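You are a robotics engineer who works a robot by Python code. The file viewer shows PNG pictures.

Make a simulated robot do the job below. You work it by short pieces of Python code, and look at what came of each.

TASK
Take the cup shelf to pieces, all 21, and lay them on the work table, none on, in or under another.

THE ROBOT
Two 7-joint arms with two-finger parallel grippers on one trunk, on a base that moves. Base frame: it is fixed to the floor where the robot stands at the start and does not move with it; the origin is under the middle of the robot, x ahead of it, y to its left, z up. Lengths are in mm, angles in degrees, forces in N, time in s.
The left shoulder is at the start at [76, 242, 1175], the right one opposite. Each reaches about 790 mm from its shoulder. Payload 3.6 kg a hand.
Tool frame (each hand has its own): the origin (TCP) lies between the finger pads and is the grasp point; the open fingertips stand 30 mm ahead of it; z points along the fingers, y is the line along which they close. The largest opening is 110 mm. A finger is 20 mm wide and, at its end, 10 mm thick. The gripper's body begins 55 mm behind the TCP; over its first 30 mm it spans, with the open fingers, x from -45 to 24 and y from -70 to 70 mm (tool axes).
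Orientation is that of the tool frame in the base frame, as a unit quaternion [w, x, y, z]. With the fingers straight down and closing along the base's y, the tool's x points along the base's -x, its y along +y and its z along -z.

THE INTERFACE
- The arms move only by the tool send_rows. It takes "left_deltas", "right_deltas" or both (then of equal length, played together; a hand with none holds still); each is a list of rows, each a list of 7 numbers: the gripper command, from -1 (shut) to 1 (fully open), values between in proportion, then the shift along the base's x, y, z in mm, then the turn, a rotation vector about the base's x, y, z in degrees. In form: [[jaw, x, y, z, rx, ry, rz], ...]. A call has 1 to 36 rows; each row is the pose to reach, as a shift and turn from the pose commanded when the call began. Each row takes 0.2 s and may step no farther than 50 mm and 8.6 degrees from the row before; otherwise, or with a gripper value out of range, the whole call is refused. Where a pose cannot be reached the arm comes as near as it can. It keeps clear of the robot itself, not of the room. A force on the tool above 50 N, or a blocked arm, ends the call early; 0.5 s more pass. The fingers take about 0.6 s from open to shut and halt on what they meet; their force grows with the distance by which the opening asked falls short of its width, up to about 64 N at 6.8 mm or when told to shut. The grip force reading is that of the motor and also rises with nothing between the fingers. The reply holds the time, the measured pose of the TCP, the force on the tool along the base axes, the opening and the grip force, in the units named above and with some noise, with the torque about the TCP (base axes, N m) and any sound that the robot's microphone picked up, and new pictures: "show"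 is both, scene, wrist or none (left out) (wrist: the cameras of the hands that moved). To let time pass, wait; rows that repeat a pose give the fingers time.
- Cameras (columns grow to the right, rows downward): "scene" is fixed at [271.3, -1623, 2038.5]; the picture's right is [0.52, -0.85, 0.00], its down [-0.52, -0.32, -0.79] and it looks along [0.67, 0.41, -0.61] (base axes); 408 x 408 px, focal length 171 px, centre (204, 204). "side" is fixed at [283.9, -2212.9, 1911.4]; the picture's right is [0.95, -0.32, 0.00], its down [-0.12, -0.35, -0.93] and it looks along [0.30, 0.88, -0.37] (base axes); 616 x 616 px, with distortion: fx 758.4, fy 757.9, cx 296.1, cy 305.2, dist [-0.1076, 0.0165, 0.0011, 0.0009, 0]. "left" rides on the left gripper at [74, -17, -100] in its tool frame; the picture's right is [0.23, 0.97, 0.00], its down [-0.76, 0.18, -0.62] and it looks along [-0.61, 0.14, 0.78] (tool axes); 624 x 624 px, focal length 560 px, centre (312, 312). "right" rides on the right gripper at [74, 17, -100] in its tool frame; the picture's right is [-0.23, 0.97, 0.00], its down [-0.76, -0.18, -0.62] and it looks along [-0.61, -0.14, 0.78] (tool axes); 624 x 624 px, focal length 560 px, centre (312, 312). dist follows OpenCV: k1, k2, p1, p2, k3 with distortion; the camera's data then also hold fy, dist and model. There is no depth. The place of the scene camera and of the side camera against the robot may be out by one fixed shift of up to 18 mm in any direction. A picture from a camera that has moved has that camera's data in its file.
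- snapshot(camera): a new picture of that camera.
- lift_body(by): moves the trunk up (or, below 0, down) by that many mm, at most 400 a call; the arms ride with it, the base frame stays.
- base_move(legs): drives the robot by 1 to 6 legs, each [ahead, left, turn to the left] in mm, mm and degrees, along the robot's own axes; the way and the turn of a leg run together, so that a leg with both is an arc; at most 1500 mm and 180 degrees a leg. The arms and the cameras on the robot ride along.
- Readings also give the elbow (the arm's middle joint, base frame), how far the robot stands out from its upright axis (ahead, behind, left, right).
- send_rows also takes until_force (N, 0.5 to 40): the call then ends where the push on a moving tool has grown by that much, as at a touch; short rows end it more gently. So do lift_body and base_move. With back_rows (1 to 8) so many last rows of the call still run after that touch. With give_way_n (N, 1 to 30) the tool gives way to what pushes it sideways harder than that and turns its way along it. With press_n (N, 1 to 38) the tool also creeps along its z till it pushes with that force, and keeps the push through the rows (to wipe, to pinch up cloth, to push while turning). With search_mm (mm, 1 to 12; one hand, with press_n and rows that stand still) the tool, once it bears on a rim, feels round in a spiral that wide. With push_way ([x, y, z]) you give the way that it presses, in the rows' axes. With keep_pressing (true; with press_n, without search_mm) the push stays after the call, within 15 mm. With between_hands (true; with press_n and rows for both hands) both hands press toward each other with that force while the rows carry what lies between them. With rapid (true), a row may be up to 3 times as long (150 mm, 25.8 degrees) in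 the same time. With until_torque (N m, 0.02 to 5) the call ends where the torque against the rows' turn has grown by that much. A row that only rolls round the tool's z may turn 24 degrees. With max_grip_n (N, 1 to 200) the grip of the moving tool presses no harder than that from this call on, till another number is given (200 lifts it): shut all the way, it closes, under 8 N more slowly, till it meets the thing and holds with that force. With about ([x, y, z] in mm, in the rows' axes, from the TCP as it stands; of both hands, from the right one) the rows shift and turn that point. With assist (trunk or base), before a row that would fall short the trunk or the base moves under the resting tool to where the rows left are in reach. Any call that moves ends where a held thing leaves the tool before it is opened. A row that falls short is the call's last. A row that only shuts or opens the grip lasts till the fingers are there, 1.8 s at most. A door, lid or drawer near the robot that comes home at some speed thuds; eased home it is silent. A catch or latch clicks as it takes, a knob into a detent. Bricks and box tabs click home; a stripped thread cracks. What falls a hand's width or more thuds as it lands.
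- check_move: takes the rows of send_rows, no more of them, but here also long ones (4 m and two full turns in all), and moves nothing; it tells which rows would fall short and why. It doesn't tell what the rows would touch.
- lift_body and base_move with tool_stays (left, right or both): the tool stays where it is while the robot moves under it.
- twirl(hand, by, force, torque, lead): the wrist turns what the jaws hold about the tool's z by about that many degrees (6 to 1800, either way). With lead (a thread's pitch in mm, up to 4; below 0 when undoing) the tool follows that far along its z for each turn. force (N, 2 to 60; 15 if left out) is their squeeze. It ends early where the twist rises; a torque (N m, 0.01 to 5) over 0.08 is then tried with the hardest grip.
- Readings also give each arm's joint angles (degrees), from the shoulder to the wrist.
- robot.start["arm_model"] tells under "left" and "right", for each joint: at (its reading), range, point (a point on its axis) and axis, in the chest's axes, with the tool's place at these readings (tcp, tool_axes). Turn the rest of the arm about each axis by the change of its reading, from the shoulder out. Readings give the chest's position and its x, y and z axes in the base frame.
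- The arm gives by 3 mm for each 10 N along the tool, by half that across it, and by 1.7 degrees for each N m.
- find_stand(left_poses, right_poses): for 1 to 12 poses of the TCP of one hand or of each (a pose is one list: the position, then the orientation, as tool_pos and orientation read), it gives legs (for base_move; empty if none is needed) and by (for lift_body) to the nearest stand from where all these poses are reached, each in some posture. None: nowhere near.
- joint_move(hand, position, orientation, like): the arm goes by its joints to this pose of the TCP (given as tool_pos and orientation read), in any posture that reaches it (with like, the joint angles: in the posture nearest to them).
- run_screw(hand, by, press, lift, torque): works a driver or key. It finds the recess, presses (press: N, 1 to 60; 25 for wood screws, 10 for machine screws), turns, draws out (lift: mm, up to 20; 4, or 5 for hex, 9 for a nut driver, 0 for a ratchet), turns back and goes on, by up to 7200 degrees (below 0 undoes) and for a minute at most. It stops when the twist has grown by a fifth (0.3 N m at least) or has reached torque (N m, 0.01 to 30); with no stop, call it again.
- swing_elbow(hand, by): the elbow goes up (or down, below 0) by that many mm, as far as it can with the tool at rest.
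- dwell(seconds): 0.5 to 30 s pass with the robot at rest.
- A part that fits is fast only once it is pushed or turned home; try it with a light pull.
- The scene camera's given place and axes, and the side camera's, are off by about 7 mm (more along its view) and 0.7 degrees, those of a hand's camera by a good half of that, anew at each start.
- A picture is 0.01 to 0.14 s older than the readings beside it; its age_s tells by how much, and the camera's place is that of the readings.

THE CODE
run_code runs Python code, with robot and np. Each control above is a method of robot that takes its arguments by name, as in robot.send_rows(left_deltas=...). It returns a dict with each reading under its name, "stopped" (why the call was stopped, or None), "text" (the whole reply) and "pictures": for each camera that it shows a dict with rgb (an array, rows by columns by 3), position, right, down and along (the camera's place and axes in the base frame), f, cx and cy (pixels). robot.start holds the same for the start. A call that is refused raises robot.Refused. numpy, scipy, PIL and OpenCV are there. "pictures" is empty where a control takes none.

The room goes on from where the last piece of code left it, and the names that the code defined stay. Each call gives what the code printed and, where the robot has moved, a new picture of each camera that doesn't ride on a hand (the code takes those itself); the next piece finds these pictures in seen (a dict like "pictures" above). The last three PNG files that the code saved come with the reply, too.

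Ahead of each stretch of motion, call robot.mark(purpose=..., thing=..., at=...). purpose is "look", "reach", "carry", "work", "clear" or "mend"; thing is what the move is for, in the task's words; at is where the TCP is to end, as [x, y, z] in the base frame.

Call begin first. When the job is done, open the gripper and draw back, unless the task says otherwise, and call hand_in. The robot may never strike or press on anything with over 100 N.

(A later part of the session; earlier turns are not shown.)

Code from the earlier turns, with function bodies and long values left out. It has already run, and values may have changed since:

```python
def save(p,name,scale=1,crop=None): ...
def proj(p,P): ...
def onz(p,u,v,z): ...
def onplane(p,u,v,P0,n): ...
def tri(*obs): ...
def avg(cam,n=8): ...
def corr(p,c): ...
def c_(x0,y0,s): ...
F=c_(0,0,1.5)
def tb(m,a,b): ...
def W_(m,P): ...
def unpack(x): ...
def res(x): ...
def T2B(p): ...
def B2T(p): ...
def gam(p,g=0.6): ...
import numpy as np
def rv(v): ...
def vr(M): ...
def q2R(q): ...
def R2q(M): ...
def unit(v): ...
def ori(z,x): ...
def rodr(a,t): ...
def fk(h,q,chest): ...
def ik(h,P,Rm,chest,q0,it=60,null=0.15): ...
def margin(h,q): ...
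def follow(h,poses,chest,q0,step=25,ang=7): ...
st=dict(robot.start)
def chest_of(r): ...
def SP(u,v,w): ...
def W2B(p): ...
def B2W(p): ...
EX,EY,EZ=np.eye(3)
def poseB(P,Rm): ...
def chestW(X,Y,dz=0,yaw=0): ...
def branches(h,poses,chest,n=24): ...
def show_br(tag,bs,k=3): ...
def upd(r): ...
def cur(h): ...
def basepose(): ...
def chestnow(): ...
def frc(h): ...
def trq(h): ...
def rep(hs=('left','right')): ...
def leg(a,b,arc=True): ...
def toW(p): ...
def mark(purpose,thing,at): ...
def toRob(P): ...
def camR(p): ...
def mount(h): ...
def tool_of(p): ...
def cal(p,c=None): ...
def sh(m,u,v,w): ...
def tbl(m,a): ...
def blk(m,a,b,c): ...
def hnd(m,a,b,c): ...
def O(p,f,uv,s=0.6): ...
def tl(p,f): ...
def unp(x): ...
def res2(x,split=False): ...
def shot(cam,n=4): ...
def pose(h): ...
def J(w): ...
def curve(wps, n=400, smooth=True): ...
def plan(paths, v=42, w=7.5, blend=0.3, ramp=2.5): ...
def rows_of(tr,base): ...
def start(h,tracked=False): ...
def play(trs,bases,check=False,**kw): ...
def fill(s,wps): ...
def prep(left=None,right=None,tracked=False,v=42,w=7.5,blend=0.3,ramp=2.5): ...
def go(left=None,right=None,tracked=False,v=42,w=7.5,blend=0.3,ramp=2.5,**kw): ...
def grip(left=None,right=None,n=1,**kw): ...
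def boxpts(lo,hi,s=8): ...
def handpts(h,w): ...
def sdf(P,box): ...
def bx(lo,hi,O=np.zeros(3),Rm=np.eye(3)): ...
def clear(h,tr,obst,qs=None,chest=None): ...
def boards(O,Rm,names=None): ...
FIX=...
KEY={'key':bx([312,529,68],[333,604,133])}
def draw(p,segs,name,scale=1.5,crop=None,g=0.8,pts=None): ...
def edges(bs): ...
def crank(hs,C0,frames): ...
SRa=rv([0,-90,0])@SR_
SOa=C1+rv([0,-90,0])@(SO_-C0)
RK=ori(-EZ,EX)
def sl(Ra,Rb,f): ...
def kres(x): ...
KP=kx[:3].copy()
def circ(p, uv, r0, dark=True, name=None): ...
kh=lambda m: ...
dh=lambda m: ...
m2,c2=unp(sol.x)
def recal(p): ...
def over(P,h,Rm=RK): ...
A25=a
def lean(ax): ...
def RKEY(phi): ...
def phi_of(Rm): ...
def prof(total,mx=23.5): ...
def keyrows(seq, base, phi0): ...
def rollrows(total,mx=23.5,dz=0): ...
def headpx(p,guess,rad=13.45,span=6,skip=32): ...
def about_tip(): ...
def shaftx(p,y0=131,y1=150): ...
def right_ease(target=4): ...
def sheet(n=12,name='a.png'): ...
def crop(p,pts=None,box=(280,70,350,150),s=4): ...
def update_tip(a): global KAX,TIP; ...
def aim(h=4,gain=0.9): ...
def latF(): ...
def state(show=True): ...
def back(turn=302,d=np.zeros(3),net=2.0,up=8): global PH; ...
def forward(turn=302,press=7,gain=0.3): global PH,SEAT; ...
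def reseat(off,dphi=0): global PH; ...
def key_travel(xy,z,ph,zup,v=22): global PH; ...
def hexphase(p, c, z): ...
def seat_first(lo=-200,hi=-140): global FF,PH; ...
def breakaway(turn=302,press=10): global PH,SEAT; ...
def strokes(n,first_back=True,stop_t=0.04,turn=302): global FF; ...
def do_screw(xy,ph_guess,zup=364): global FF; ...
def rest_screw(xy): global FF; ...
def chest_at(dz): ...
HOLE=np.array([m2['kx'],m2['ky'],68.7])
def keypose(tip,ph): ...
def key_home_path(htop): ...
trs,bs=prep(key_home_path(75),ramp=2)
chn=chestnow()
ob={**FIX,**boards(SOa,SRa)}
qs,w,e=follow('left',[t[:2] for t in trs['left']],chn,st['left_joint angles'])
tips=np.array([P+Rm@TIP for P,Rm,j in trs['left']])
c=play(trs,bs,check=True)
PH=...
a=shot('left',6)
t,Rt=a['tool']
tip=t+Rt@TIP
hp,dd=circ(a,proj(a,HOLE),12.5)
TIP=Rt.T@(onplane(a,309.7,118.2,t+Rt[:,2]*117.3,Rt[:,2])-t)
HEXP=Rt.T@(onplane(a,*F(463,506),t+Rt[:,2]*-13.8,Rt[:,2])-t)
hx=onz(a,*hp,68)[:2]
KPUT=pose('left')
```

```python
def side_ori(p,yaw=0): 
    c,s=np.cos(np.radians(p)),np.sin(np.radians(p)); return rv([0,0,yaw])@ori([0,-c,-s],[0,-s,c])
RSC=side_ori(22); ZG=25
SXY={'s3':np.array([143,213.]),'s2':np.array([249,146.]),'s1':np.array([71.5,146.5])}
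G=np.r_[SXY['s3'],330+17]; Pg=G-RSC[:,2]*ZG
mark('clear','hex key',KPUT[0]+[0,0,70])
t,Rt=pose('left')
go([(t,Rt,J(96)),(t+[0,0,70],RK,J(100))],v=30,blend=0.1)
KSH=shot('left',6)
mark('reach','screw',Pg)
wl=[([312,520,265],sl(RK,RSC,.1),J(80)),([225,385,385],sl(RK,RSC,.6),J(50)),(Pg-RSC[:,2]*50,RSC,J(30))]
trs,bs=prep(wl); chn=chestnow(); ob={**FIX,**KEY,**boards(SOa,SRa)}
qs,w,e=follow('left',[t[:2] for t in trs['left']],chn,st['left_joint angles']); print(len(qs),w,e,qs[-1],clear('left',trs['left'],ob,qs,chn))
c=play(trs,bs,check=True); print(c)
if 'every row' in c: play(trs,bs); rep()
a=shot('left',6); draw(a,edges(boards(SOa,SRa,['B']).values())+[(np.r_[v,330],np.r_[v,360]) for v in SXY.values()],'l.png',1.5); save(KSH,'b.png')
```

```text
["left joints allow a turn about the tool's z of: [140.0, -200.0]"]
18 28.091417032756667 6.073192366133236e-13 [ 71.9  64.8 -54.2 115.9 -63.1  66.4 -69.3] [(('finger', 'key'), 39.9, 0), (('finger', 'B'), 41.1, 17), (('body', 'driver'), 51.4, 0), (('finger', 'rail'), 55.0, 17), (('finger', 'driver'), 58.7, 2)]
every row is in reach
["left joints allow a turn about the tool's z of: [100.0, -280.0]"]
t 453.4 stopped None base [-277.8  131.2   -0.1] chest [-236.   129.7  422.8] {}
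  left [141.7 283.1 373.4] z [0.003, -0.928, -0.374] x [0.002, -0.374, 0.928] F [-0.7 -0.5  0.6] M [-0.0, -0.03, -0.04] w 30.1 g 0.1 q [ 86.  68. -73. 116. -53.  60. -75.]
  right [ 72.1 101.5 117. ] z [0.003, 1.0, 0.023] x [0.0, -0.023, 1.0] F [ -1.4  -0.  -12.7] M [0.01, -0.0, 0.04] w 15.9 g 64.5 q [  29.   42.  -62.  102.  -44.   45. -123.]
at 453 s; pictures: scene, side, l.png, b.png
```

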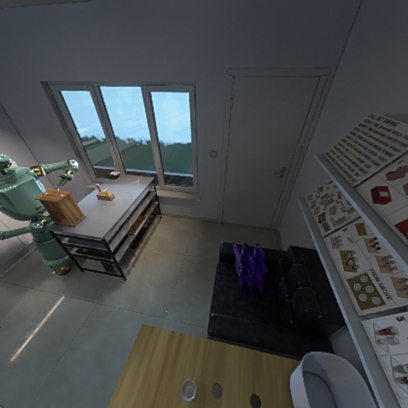

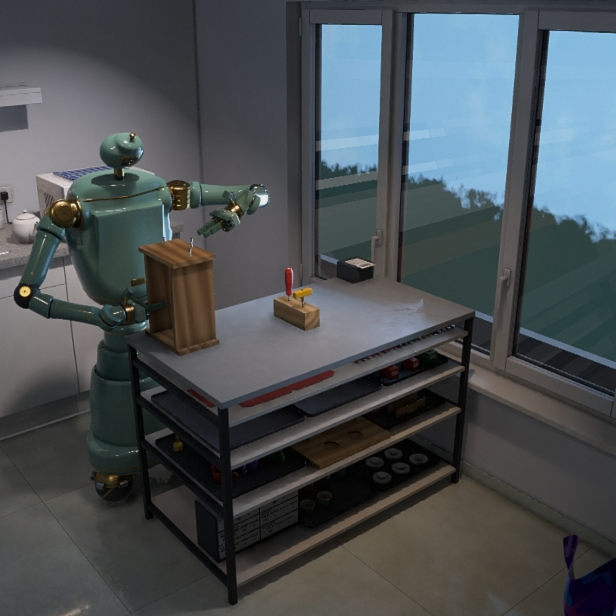

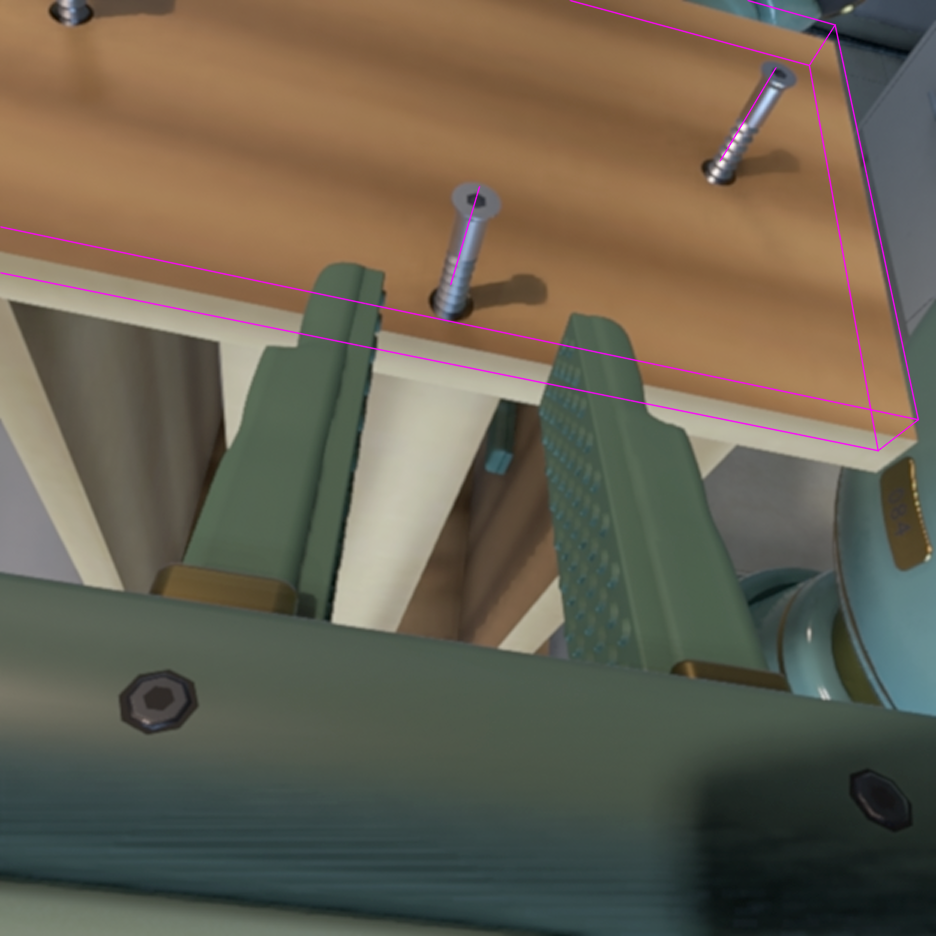

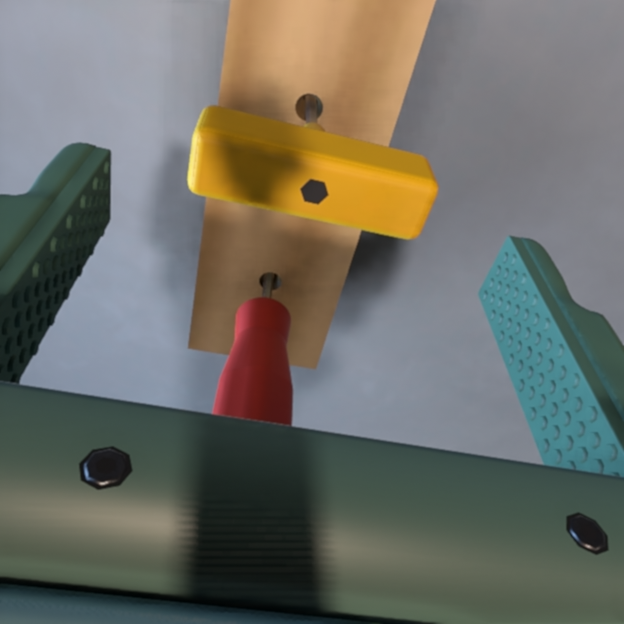

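```python
for n,uvb,uvh in(('s3',(451,302),(476,201)),('s1',(719,171),(778,75)),('s2',(71,11),None)):
    print(n,onplane(a,*F(*uvb),np.r_[SXY[n],0],EY),onplane(a,*F(*uvh),np.r_[SXY[n],0],EY) if uvh else '',onz(a,*F(*uvb),328),onz(a,*F(*uvh),358) if uvh else '')
print('corners',[onz(a,*F(*uv),z) for z in(326,328,330) for uv in((917,440),(836,42))])
print(tri((a,*F(451,302)),(recal(A25),316.5,87.8)))
SP3=a
```

```text
s3 [141.7 213.  324.2] [142.8 213.  356.1] [142.2 216.3 328. ] [143.1 215.1 358. ]
s1 [ 70.2 146.5 326.7] [ 69.9 146.5 358.3] [ 71.  148.2 328. ] [ 69.7 146.  358. ]
s2 [249.  146.  326.2]  [247.9 148.4 328. ] 
corners [array([ 22.4, 226.7, 326. ]), array([ 21.3,  64.7, 326. ]), array([ 24.2, 228.3, 328. ]), array([ 23.1,  68.4, 328. ]), array([ 26. , 229.9, 330. ]), array([ 24.9,  72.1, 330. ])]
(array([141.6, 211.7, 322.6]), array([0.1, 0.1]))
at 453 s; pictures: none, as the robot has not moved
```

```python
ZP=328
SXY={'s3':np.array([142.5,215.7]),'s2':np.array([248,148.4]),'s1':np.array([70.5,147.5])}
def take_screw(xy,Rm=RSC,zp=ZP):
    Pg=np.r_[xy,zp+16]-Rm[:,2]*ZG
    mark('reach','screw',Pg)
    go([(Pg-Rm[:,2]*18,Rm,J(24)),(Pg,Rm,J(20))],v=22,blend=0.15)
    grip(left=-1); print('grip',st['left_gripper_width'],frc('left'))
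    a=shot('left',4)
    mark('carry','screw',Pg+[0,0,40])
    r=go([(Pg+[0,0,22],Rm)],tracked=True,v=6,ramp=1,until_force=14); rep(('left',))
    return a,r['stopped']
a,stp=take_screw(SXY['s3']); save(gam(a,.8),'a.png',1.5); save(gam(shot('left'),.8),'b.png',1.5)
```

```text
["left joints allow a turn about the tool's z of: [110.0, -290.0]"]
grip 5.7 [-0.  -0.4  1.7]
["left joints allow a turn about the tool's z of: [110.0, -280.0]"]
t 457.0 stopped None base [-277.8  131.2   -0.1] chest [-235.9  129.7  422.9] {}
  left [143.2 238.5 374.8] z [-0.001, -0.926, -0.377] x [0.002, -0.377, 0.926] F [ 0.1 -0.6 -0.1] M [-0.01, 0.01, 0.02] w 5.2 g 64.0 q [ 88.  62. -74. 118. -57.  54. -66.]
at 457 s; pictures: scene, side, a.png, b.png
```

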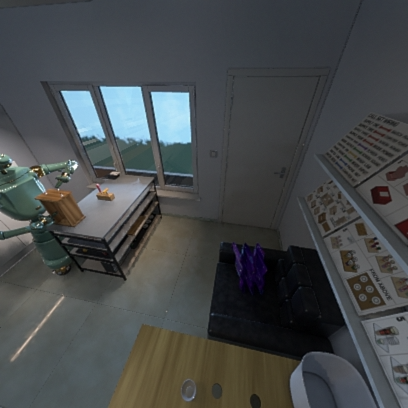

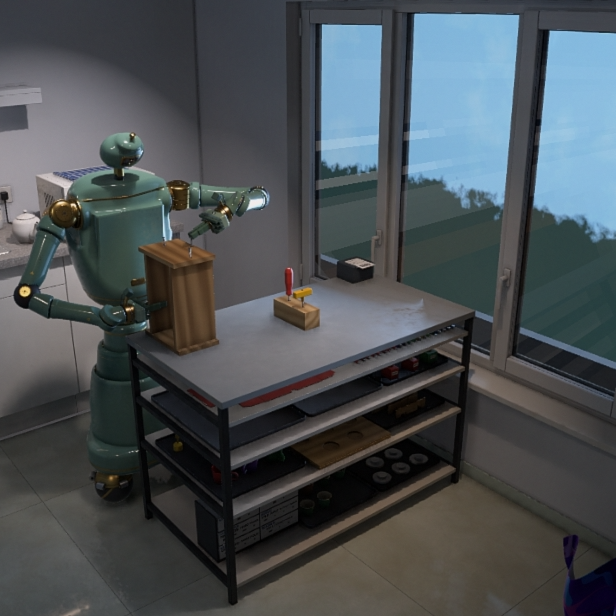

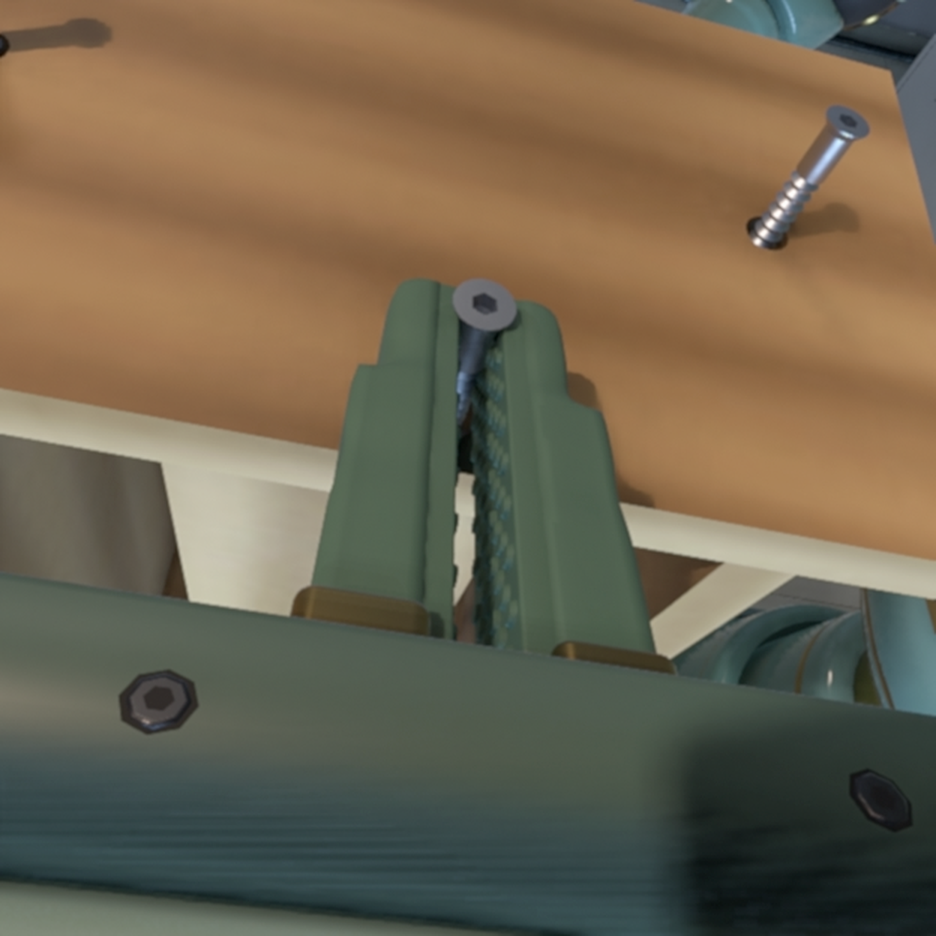

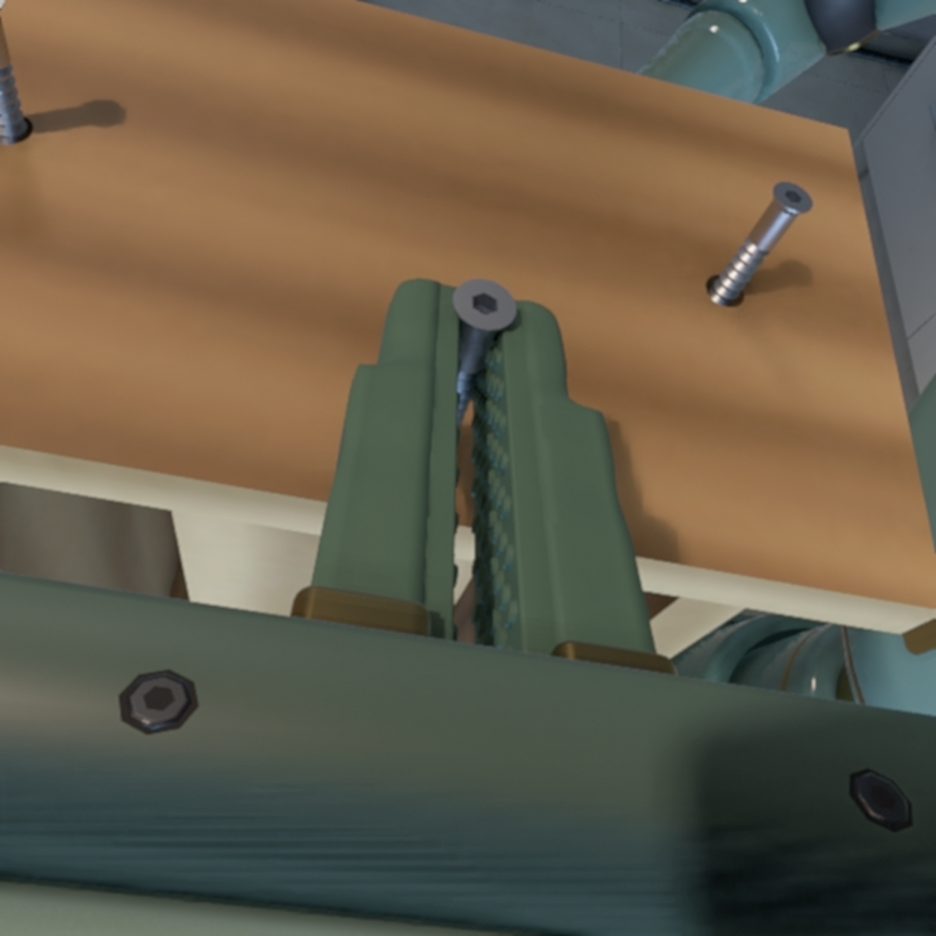

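```python
def lay_ori(p,yaw=0):
    c,s=np.cos(np.radians(p)),np.sin(np.radians(p)); return rv([0,0,yaw])@ori([-s,0,-c],[c,0,-s])
RLAY=lay_ori(14); ZTAB=-2.0
def lay_pose(xy,Rm,h):
    # TCP such that the lowest fingertip corner is h over the table, fingertips' middle over xy
    low=min((Rm@np.array([x,y,30]))[2] for x in(-10,10) for y in(-12,12)); c=Rm@np.array([0,0,26.])
    return np.array([xy[0]-c[0],xy[1]-c[1],ZTAB+h-low])
def checked(trs,bs,ob,thr=8,skip=0,skip_end=0,verbose=True):
    chn=chestnow(); ok=True
    for h in trs:
        qs,w,e=follow(h,[t[:2] for t in trs[h]],chn,st[h+'_joint angles']); n=len(qs)
        cl=clear(h,trs[h][skip:n-skip_end],ob,qs[skip:n-skip_end],chn)
        if verbose or (cl and cl[0][1]<thr): print(h,n,'margin',round(w),'err',round(e,1),qs[-1].round(0),cl[:4])
        if cl and cl[0][1]<thr: ok=False
    c=play(trs,bs,check=True)
    if 'every row' not in c: print(c); ok=False
    return ok
def carry_small(xy,Rl,obst,hover=10):
    t,Rt=pose('left'); Pl=lay_pose(xy,Rl,hover)
    mark('carry',THING,lay_pose(xy,Rl,1))
    wl=[([t[0]*.7+Pl[0]*.3,max(t[1]+45,310),t[2]+12],sl(Rt,Rl,.2)),([t[0]*.3+Pl[0]*.7,max(Pl[1],360),250],sl(Rt,Rl,.65)),(Pl+[0,max(0,345-Pl[1])*.5,75],Rl),(Pl,Rl)]
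    trs,bs=prep(wl)
    if not checked(trs,bs,{k:v for k,v in obst.items() if k!='table'},thr=10,skip=1): return False
    return not play(trs,bs)['stopped']
THING='screw'
ob={**FIX,**KEY,**boards(SOa+[-1,3,-3],SRa)}
if carry_small([150,335],RLAY,ob):
    go([(lay_pose([150,335],RLAY,-5),RLAY)],v=2.5,ramp=1,until_force=2.0); rep(('left',))
    t,Rt=pose('left'); print('lowest corner',(t+Rt@[10,0,30]))
    save(gam(shot('left'),.8),'a.png',1.5)
```

```text
left 20 margin 24 err 0.0 [  81.   38. -105.   90. -117.   89.   27.] [(('finger', 'B'), 28.8, 0), (('body', 'rail'), 43.0, 18), (('finger', 'rail'), 45.1, 0), (('body', 'bot'), 53.6, 18)]
["left joints allow a turn about the tool's z of: [200.0, -170.0]"]
STOP: stopped in row 8 (left hand): the force on the tool changed by as much as was asked; the commanded pose now lies on the row's line, as far along as the tool got
["left joints allow a turn about the tool's z of: [200.0, -170.0]", "stopped in row 8 (left hand): the force on the tool changed by as much as was asked; the commanded pose now lies on the row's line, as far along as the tool got"]
t 463.5 stopped stopped in row 8 (left hand): the force on the tool changed by as much as was asked; the commanded pose now lies on the row's line, as far along as the tool got base [-277.7  131.3   -0.1] chest [-232.9  129.1  419.9] {}
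  left [157.7 336.4  29.2] z [-0.239, 0.004, -0.971] x [0.971, 0.004, -0.239] F [-0.4 -0.3 -0.2] M [0.02, -0.02, 0.05] w 5.2 g 64.3 q [  84.   37. -110.   90. -114.   84.   29.]
lowest corner [158.9 335.   -2.2]
at 464 s; pictures: scene, side, a.png
```

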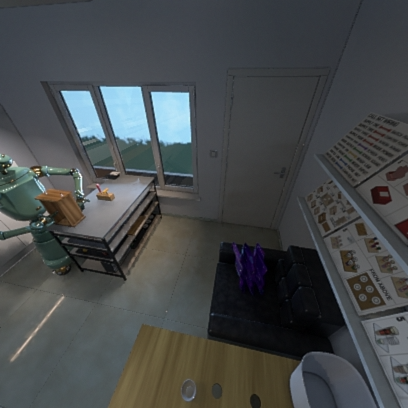

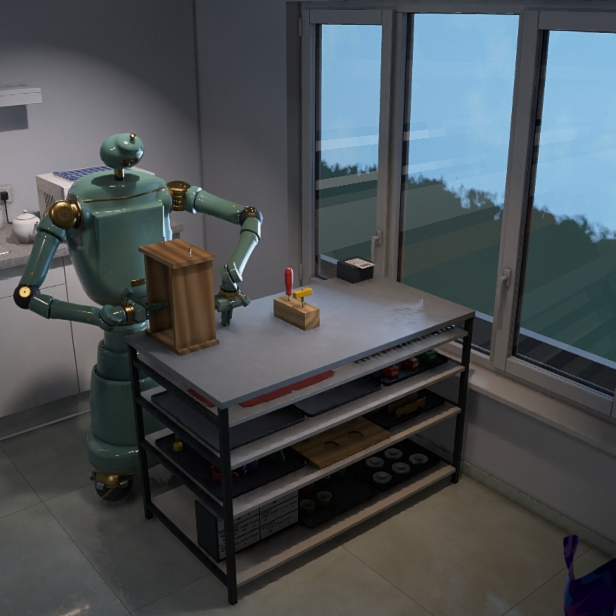

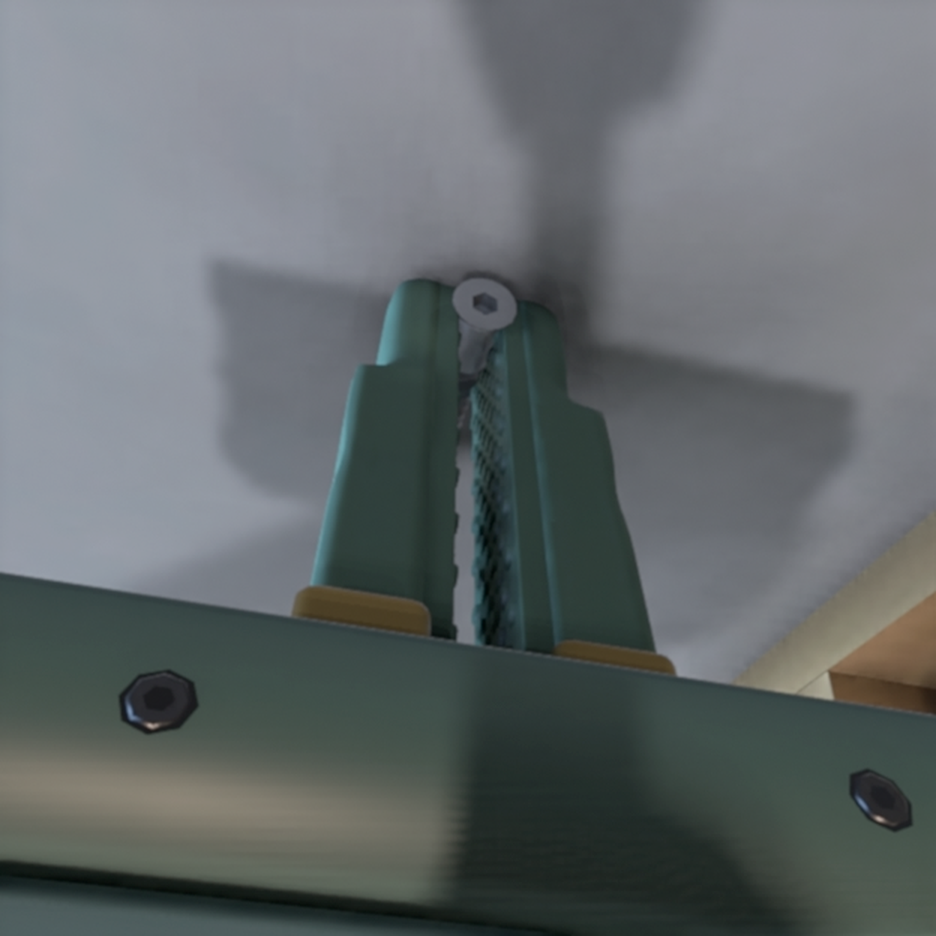

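```python
ZTAB=-2.5
def release_small(w=13,up=70):
    t,Rt=pose('left'); mark('clear',THING,t+[0,0,up])
    grip(left=J(w),n=1)
    go([(t+[0,0,8],Rt,J(w+5)),(t+[0,8,up],Rt,J(26))],v=[12,35],blend=0.15,ramp=1.5)
    return shot('left',4)
def to_screw(xy,obst,Rm=RSC,zp=ZP):
    t,Rt=pose('left'); Pg=np.r_[xy,zp+16]-Rm[:,2]*ZG; pre=Pg-Rm[:,2]*45
    mark('reach','screw',Pg)
    wl=[([t[0]*.7+pre[0]*.3,max(t[1],355),240],sl(Rt,Rm,.35),J(28)),([t[0]*.2+pre[0]*.8,max(pre[1]+45,290),pre[2]+18],sl(Rt,Rm,.85)),(pre,Rm,J(28))]
    trs,bs=prep(wl)
    if not checked(trs,bs,obst,thr=10): return None
    play(trs,bs); return shot('left',6)
b=release_small(); save(gam(b,.8),'a.png',1.5)
a=to_screw(SXY['s2'],ob)
draw(a,[(np.r_[v,ZP],np.r_[v,ZP+30.5]) for v in SXY.values()],'l.png',1.5);
```

```text
["left joints allow a turn about the tool's z of: [200.0, -150.0]"]
left 18 margin 33 err 0.0 [ 81.  42. -62.  91. -71.  70. -72.] [(('finger', 'B'), 21.4, 17), (('finger', 'bot'), 37.0, 17), (('finger', 'rail'), 47.8, 16), (('body', 'rail'), 52.6, 0)]
["left joints allow a turn about the tool's z of: [100.0, -300.0]"]
at 470 s; pictures: scene, side, a.png, l.png
```

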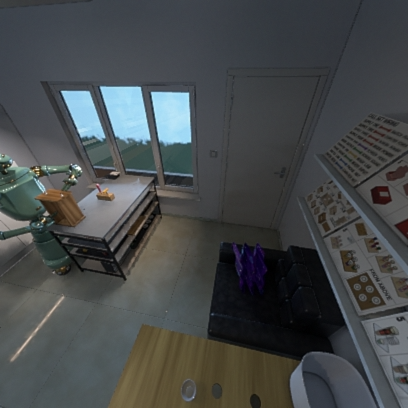

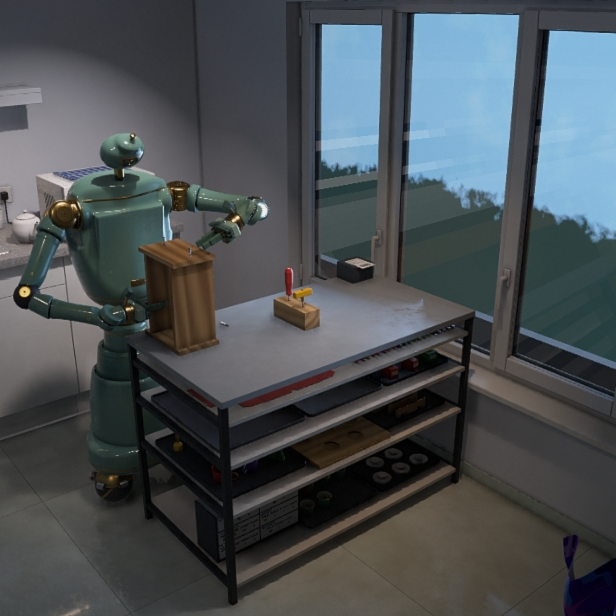

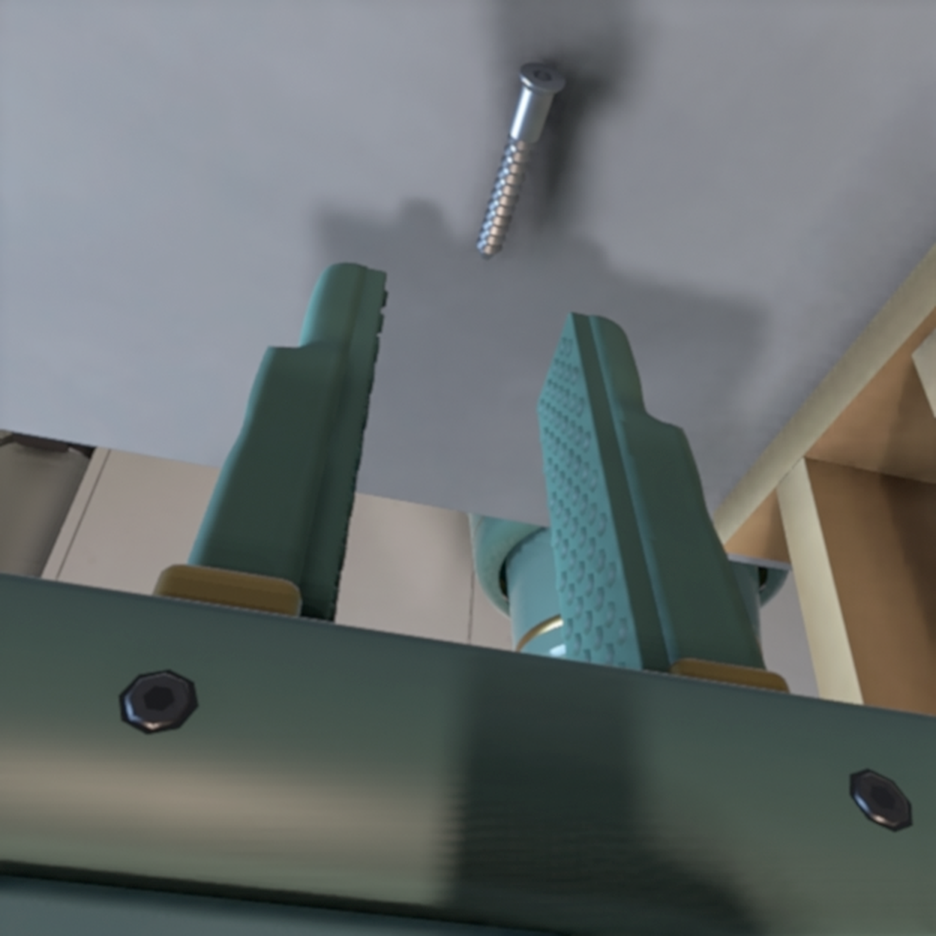

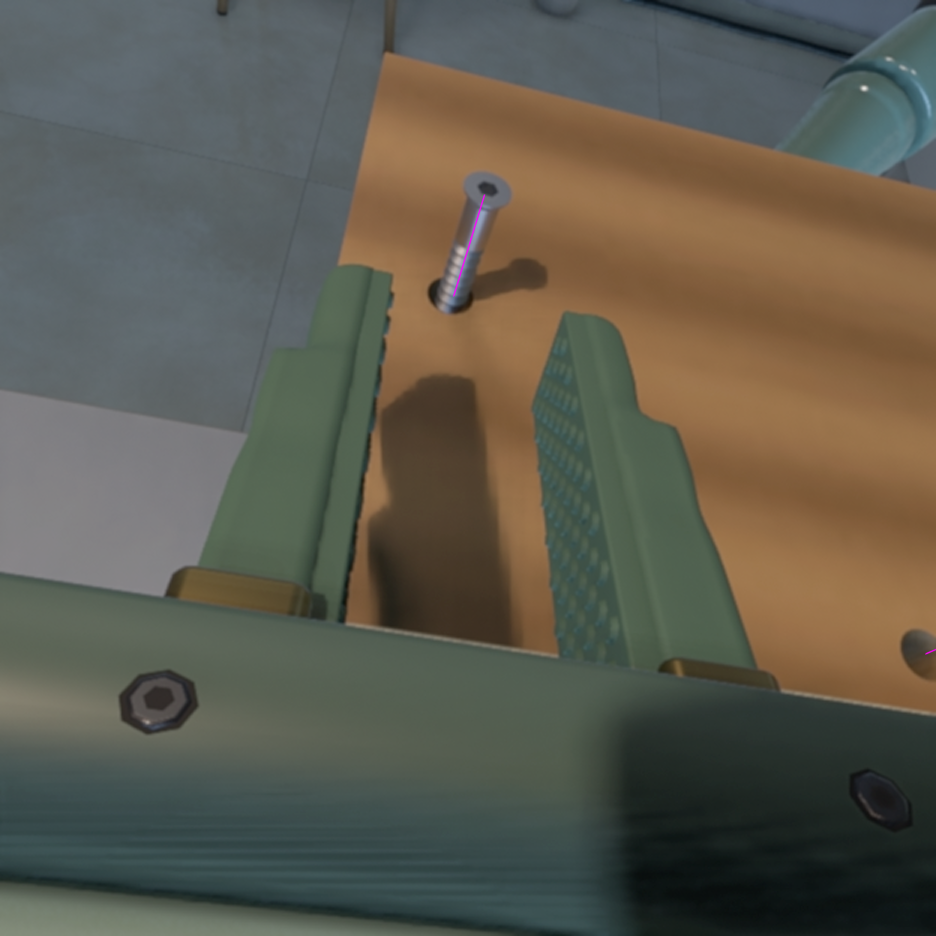

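```python
def carry_small(xy,Rl,obst,hover=1.2):
    t,Rt=pose('left'); Pl=lay_pose(xy,Rl,hover)
    mark('carry',THING,Pl)
    wl=[([t[0]*.8+Pl[0]*.2,max(t[1]+45,305),t[2]+14],sl(Rt,Rl,.2)),([t[0]*.3+Pl[0]*.7,max(Pl[1],360),250],sl(Rt,Rl,.65)),(Pl+[0,max(0,345-Pl[1])*.5,75],Rl),(Pl+[0,0,9],Rl),(Pl,Rl)]
    trs,bs=prep(wl,v=[42,42,42,36,6],ramp=2)
    if not checked(trs,bs,{k:v for k,v in obst.items() if k!='table'},thr=10,skip=3): return False
    r=play(trs,bs); t,Rt=pose('left'); print('down',(t+Rt@[10,0,30]),frc('left'),st['left_gripper_width'])
    return not r['stopped']
_play=play
def play(trs,bases,check=False,**kw):
    import io,contextlib
    f=io.StringIO()
    with contextlib.redirect_stdout(f): r=_play(trs,bases,check,**kw)
    o=[l for l in f.getvalue().split('\n') if l and not(l.startswith('[') and 'sound' not in l and 'hear' not in l and 'short' not in l)]
    if o: print('\n'.join(o))
    return r
a,stp=take_screw([248.6,147.8])
if not stp and st['left_gripper_width']>3 and carry_small([150,385],RLAY,ob):
    b=release_small(); save(gam(b,.8),'a.png',1)
    a=to_screw(SXY['s1'],ob)
    draw(a,[(np.r_[v,ZP],np.r_[v,ZP+30.5]) for v in SXY.values()],'l.png',1.5)
```

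```text
grip 5.3 [-1.8 -0.7  0.9]
t 473.6 stopped None base [-277.7  131.3   -0.1] chest [-233.  129.  420.] {}
  left [250.1 172.5 373.9] z [0.002, -0.928, -0.374] x [-0.0, -0.374, 0.928] F [-0.6 -0.1 -0.9] M [-0.02, 0.01, 0.0] w 5.3 g 64.8 q [ 88.  39. -73.  90. -63.  61. -70.]
left 21 margin 34 err 0.0 [  80.   44. -104.   91. -118.   89.   21.] [(('finger', 'B'), 47.5, 0)]
down [156.3 386.   -0.7] [-0.  -0.6  0.2] 5.2
left 18 margin 9 err 0.0 [ 70.  62. -55. 135. -75.  51. -43.] [(('finger', 'B'), 21.4, 17), (('finger', 'top'), 37.0, 17), (('finger', 'rail'), 47.6, 15), (('body', 'B'), 56.7, 17)]
at 484 s; pictures: scene, side, a.png, l.png
```

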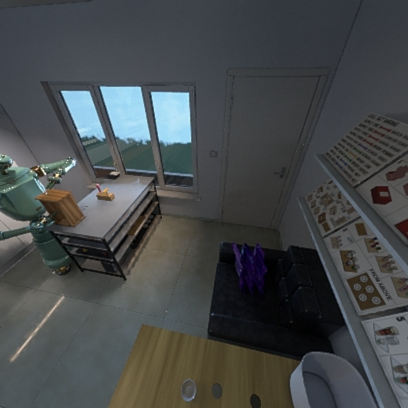

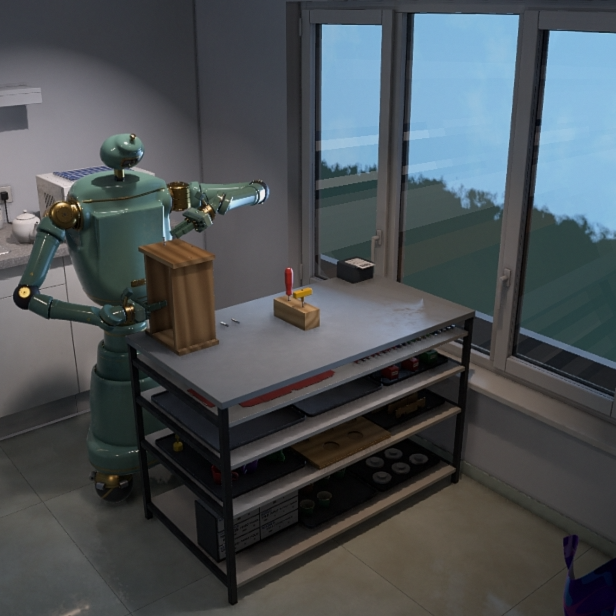

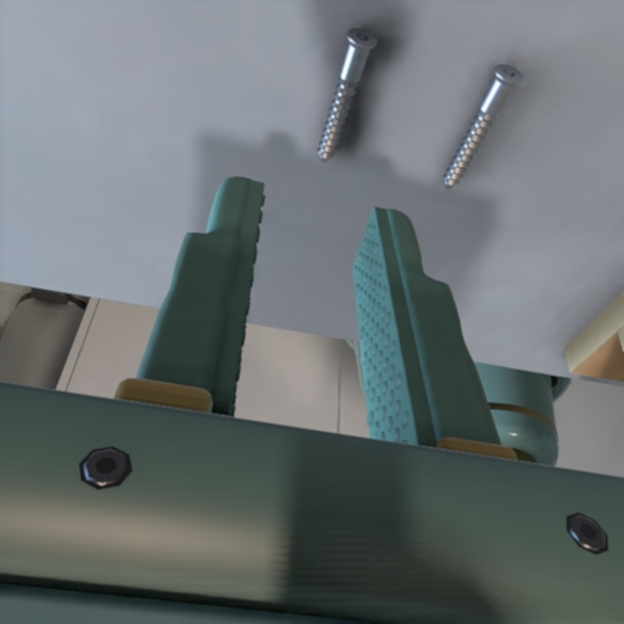

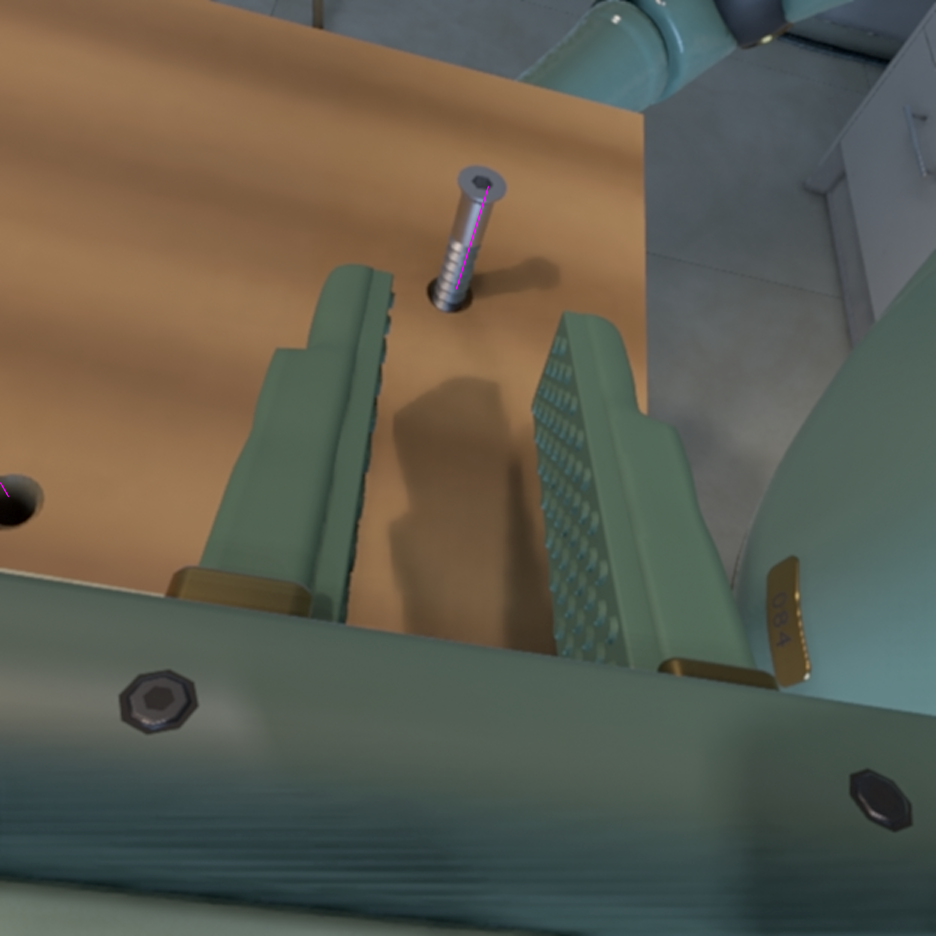

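```python
a,stp=take_screw([72,148])
if not stp and st['left_gripper_width']>3 and carry_small([150,435],RLAY,ob):
    b=release_small(); save(gam(b,.8),'a.png',1)
rep()
b=shot('right'); SOa2=SOa+[-1,3,-2.5]; draw(b,edges(boards(SOa2,SRa).values()),'r.png',1.5);
```

```text
grip 5.6 [-2.9  0.8  1.4]
t 487.7 stopped None base [-277.7  131.3   -0.1] chest [-231.8  129.   419.4] {}
  left [ 74.  173.  375.5] z [-0.004, -0.928, -0.373] x [-0.004, -0.373, 0.928] F [-0.2  0.1  0.4] M [0.01, -0.04, -0.01] w 5.6 g 63.6 q [100.  58. -87. 134. -64.  33. -40.]
left 21 margin 9 err 0.0 [  78.   50. -101.   90. -120.   90.   14.] [(('body', 'block'), 29.7, 17), (('body', 'driver'), 49.6, 13), (('finger', 'B'), 50.6, 0), (('cam', 'key'), 59.0, 17)]
down [158.  434.9  -1.2] [ 0.3 -0.   0.2] 5.4
t 494.6 stopped None base [-277.8  131.2   -0.1] chest [-234.6  129.2  422.6] {}
  left [156.7 445.   99.1] z [-0.236, 0.002, -0.972] x [0.972, -0.003, -0.236] F [-0.6 -0.2  0.2] M [0.01, -0.0, -0.01] w 26.3 g 0.0 q [  94.   54. -112.   96. -112.   92.   14.]
  right [ 72.2 100.1 117.6] z [0.005, 0.999, 0.033] x [-0.0, -0.033, 0.999] F [-1.  -0.1 -7.2] M [-0.52, 0.03, -0.02] w 15.9 g 64.0 q [  28.   42.  -62.  102.  -44.   45. -123.]
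at 495 s; pictures: scene, side, a.png, r.png
```

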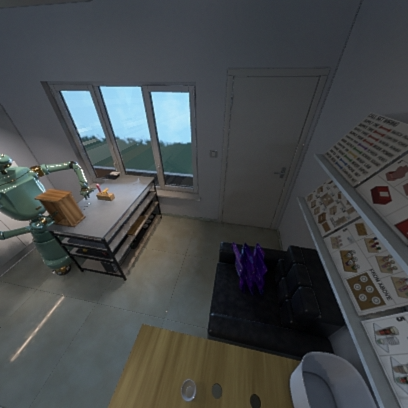

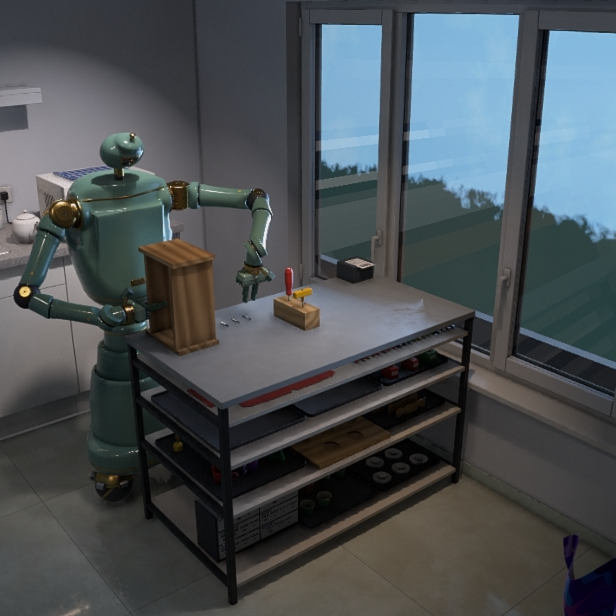

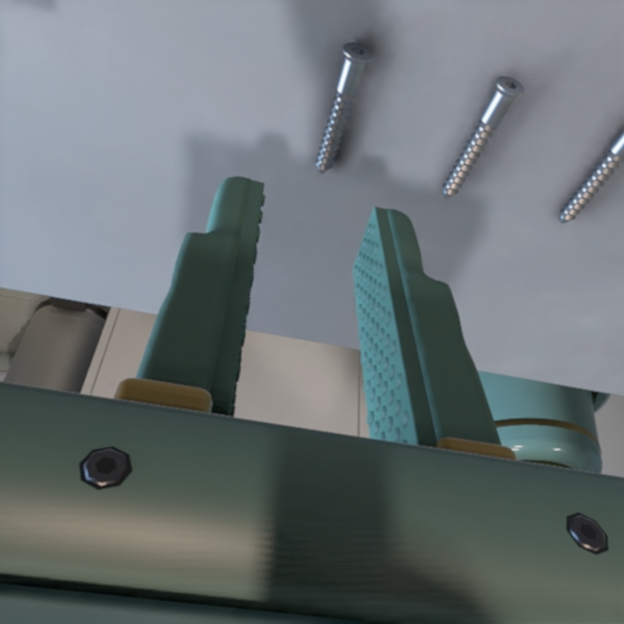

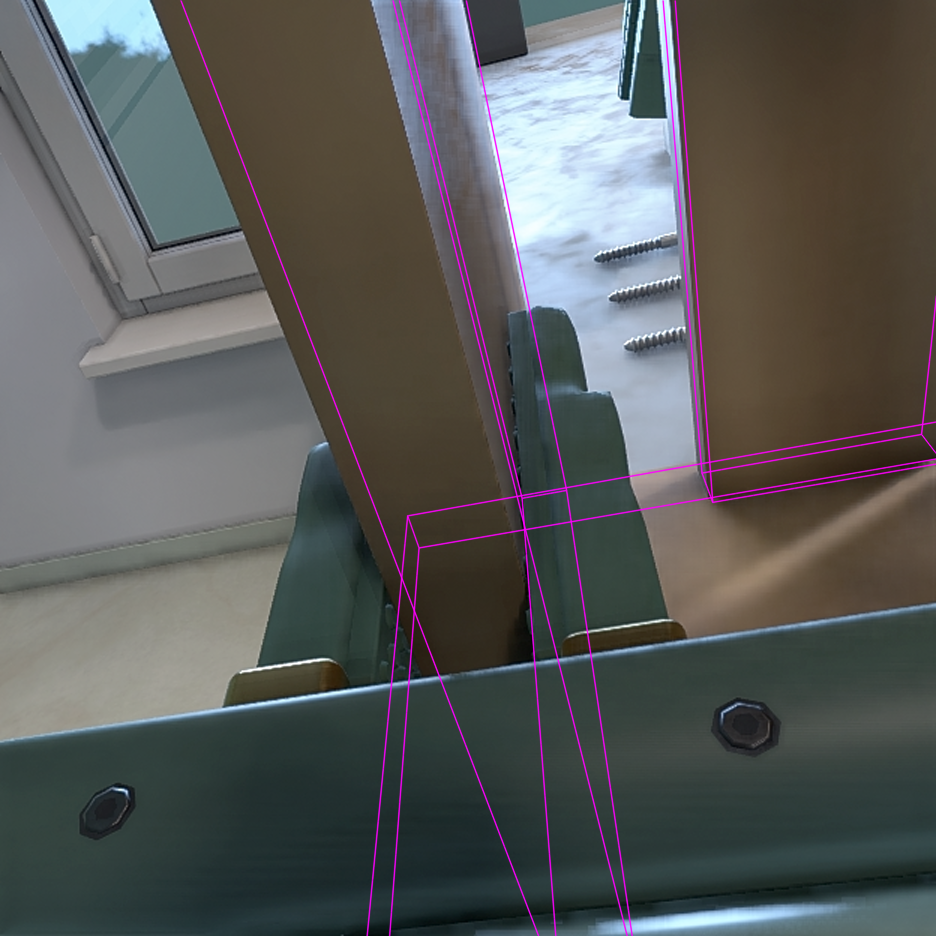

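```python
RLa=ori(-EY,EZ); PLa=np.array([160.3,214.5,183.])
t,Rt=pose('left'); mark('reach','cup shelf',PLa)
wl=[([150,380,160],sl(Rt,RLa,.3),J(55)),([155,300,183],sl(Rt,RLa,.85),J(88)),(PLa+[0,58,0],RLa,J(92))]
trs,bs=prep(wl); ob={**FIX,**KEY,**boards(SOa2,SRa)}
if checked(trs,bs,ob,thr=12): play(trs,bs)
a=shot('left'); draw(a,edges(boards(SOa2,SRa).values()),'l.png',1.5); rep()
```

```text
left 20 margin 26 err 0.0 [  33.   48.  -43.   94.  -54.   70. -116.] [(('finger', 'rail'), 23.1, 19), (('finger', 'top'), 28.8, 19), (('finger', 'bot'), 32.0, 19), (('body', 'driver'), 43.8, 0)]
t 499.1 stopped None base [-277.8  131.2   -0.1] chest [-233.1  130.2  419.7] {}
  left [162.9 271.2 181. ] z [0.003, -1.0, -0.0] x [0.001, -0.0, 1.0] F [-0.1  0.8  0.2] M [0.0, 0.01, 0.0] w 91.0 g 0.0 q [  48.   54.  -66.   94.  -34.   63. -126.]
  right [ 72.1 100.2 117.7] z [0.005, 0.999, 0.033] x [-0.0, -0.033, 0.999] F [-1.6 -0.9 -8.9] M [0.4, 0.03, -0.09] w 15.9 g 63.8 q [  29.   42.  -62.  103.  -44.   44. -123.]
at 499 s; pictures: scene, side, l.png
```

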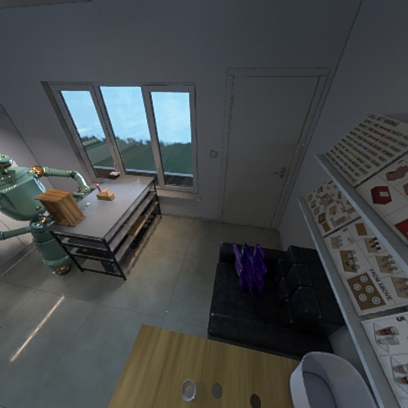

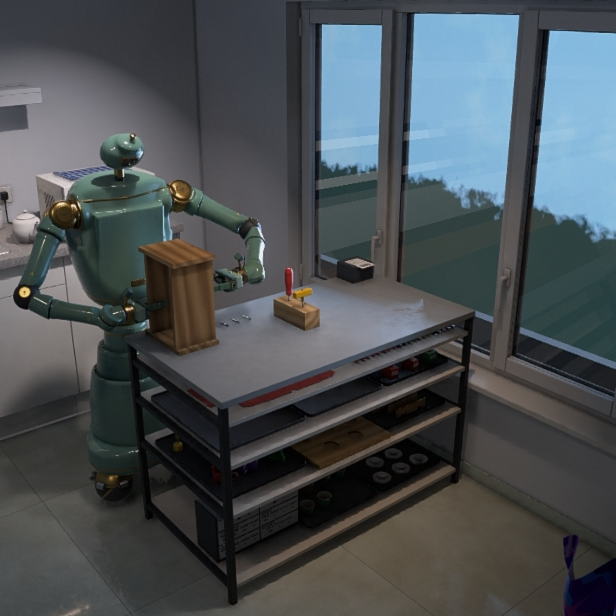

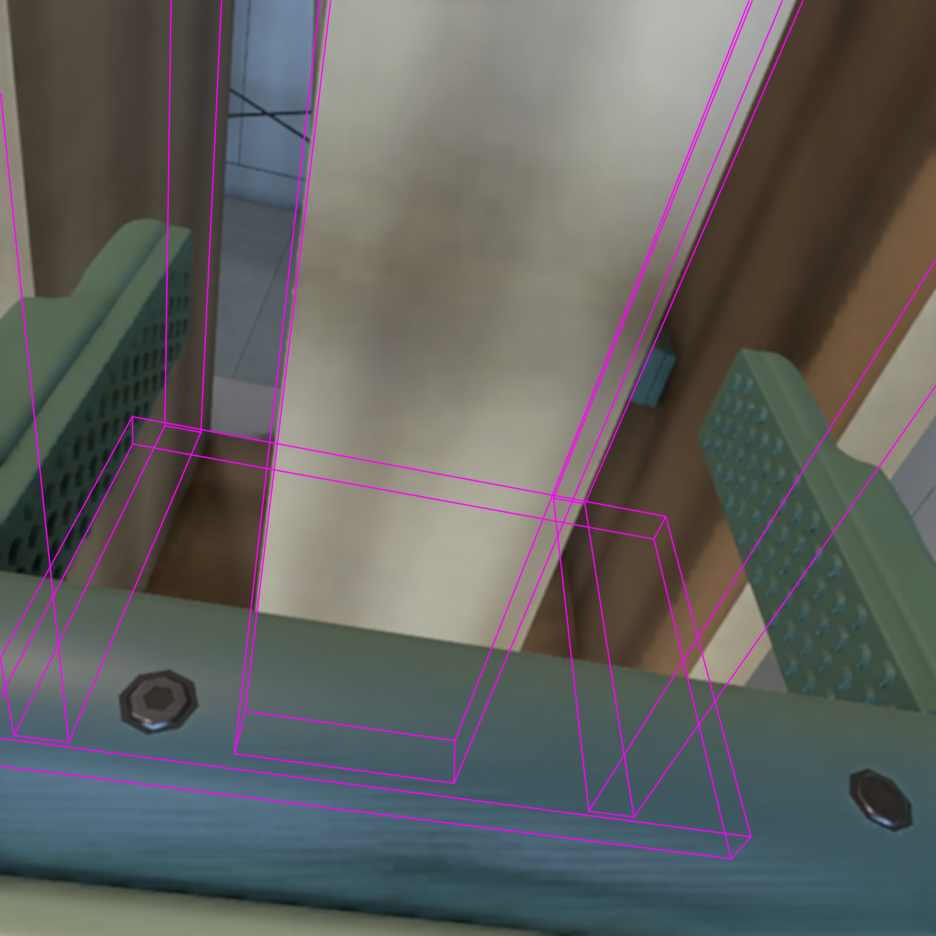

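```python
go([(PLa,RLa,J(88))],v=26); grip(left=-1); rep()
hs={h:pose(h) for h in('left','right')}
Ca=np.array([149,147.5,162.8]); Cb=np.array([165,147.5,162.8])
fr=[(Ca+[0,0,16],np.eye(3))]
for f in np.linspace(0,1,19)[1:]:
    th=np.radians(180*f); c=Ca+(Cb-Ca)*f+[18*np.sin(th),0,0]
    c[2]=ZTAB+max(165.5*abs(np.cos(th))+125*abs(np.sin(th)),207 if 35<np.degrees(th)<145 else 0)+16
    fr.append((c,rv([0,180*f,0])))
wp=crank(hs,Ca,fr)
trs,bs=prep(wp['left'],wp['right'],v=26,w=5.5)
print(checked(trs,bs,{**FIX,**KEY},thr=10))
```

```text
t 501.4 stopped None base [-277.8  131.2   -0.1] chest [-233.1  130.3  419.7] {}
  left [160.5 214.3 181.1] z [-0.005, -1.0, 0.0] x [-0.003, 0.0, 1.0] F [-2.8  1.3 -0.9] M [-0.02, -0.05, 0.0] w 69.8 g 64.2 q [  48.   48.  -67.   96.  -35.   54. -120.]
  right [ 72.3 100.1 117.6] z [0.005, 0.999, 0.032] x [0.0, -0.032, 1.0] F [ 1.4  0.4 -8.9] M [0.35, 0.01, -0.01] w 15.9 g 64.4 q [  29.   42.  -62.  103.  -44.   44. -123.]
left 36 margin 45 err 0.0 [ 49.  48. -71.  95. -31.  54.  54.] [(('cam', 'table'), 55.9, 35)]
right 36 margin 21 err 0.0 [ 66.  35. -77.  81. -31.  54.  65.] []
left hand would fall short: row 36 (row 36: joint 7 at its end (1 is at the shoulder); short by 1.0 mm and 112.0 degrees; another posture of the arm reaches the last pose; with assist the robot looks for a place from which the rows are in reach)
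False
at 501 s; pictures: scene, side
```

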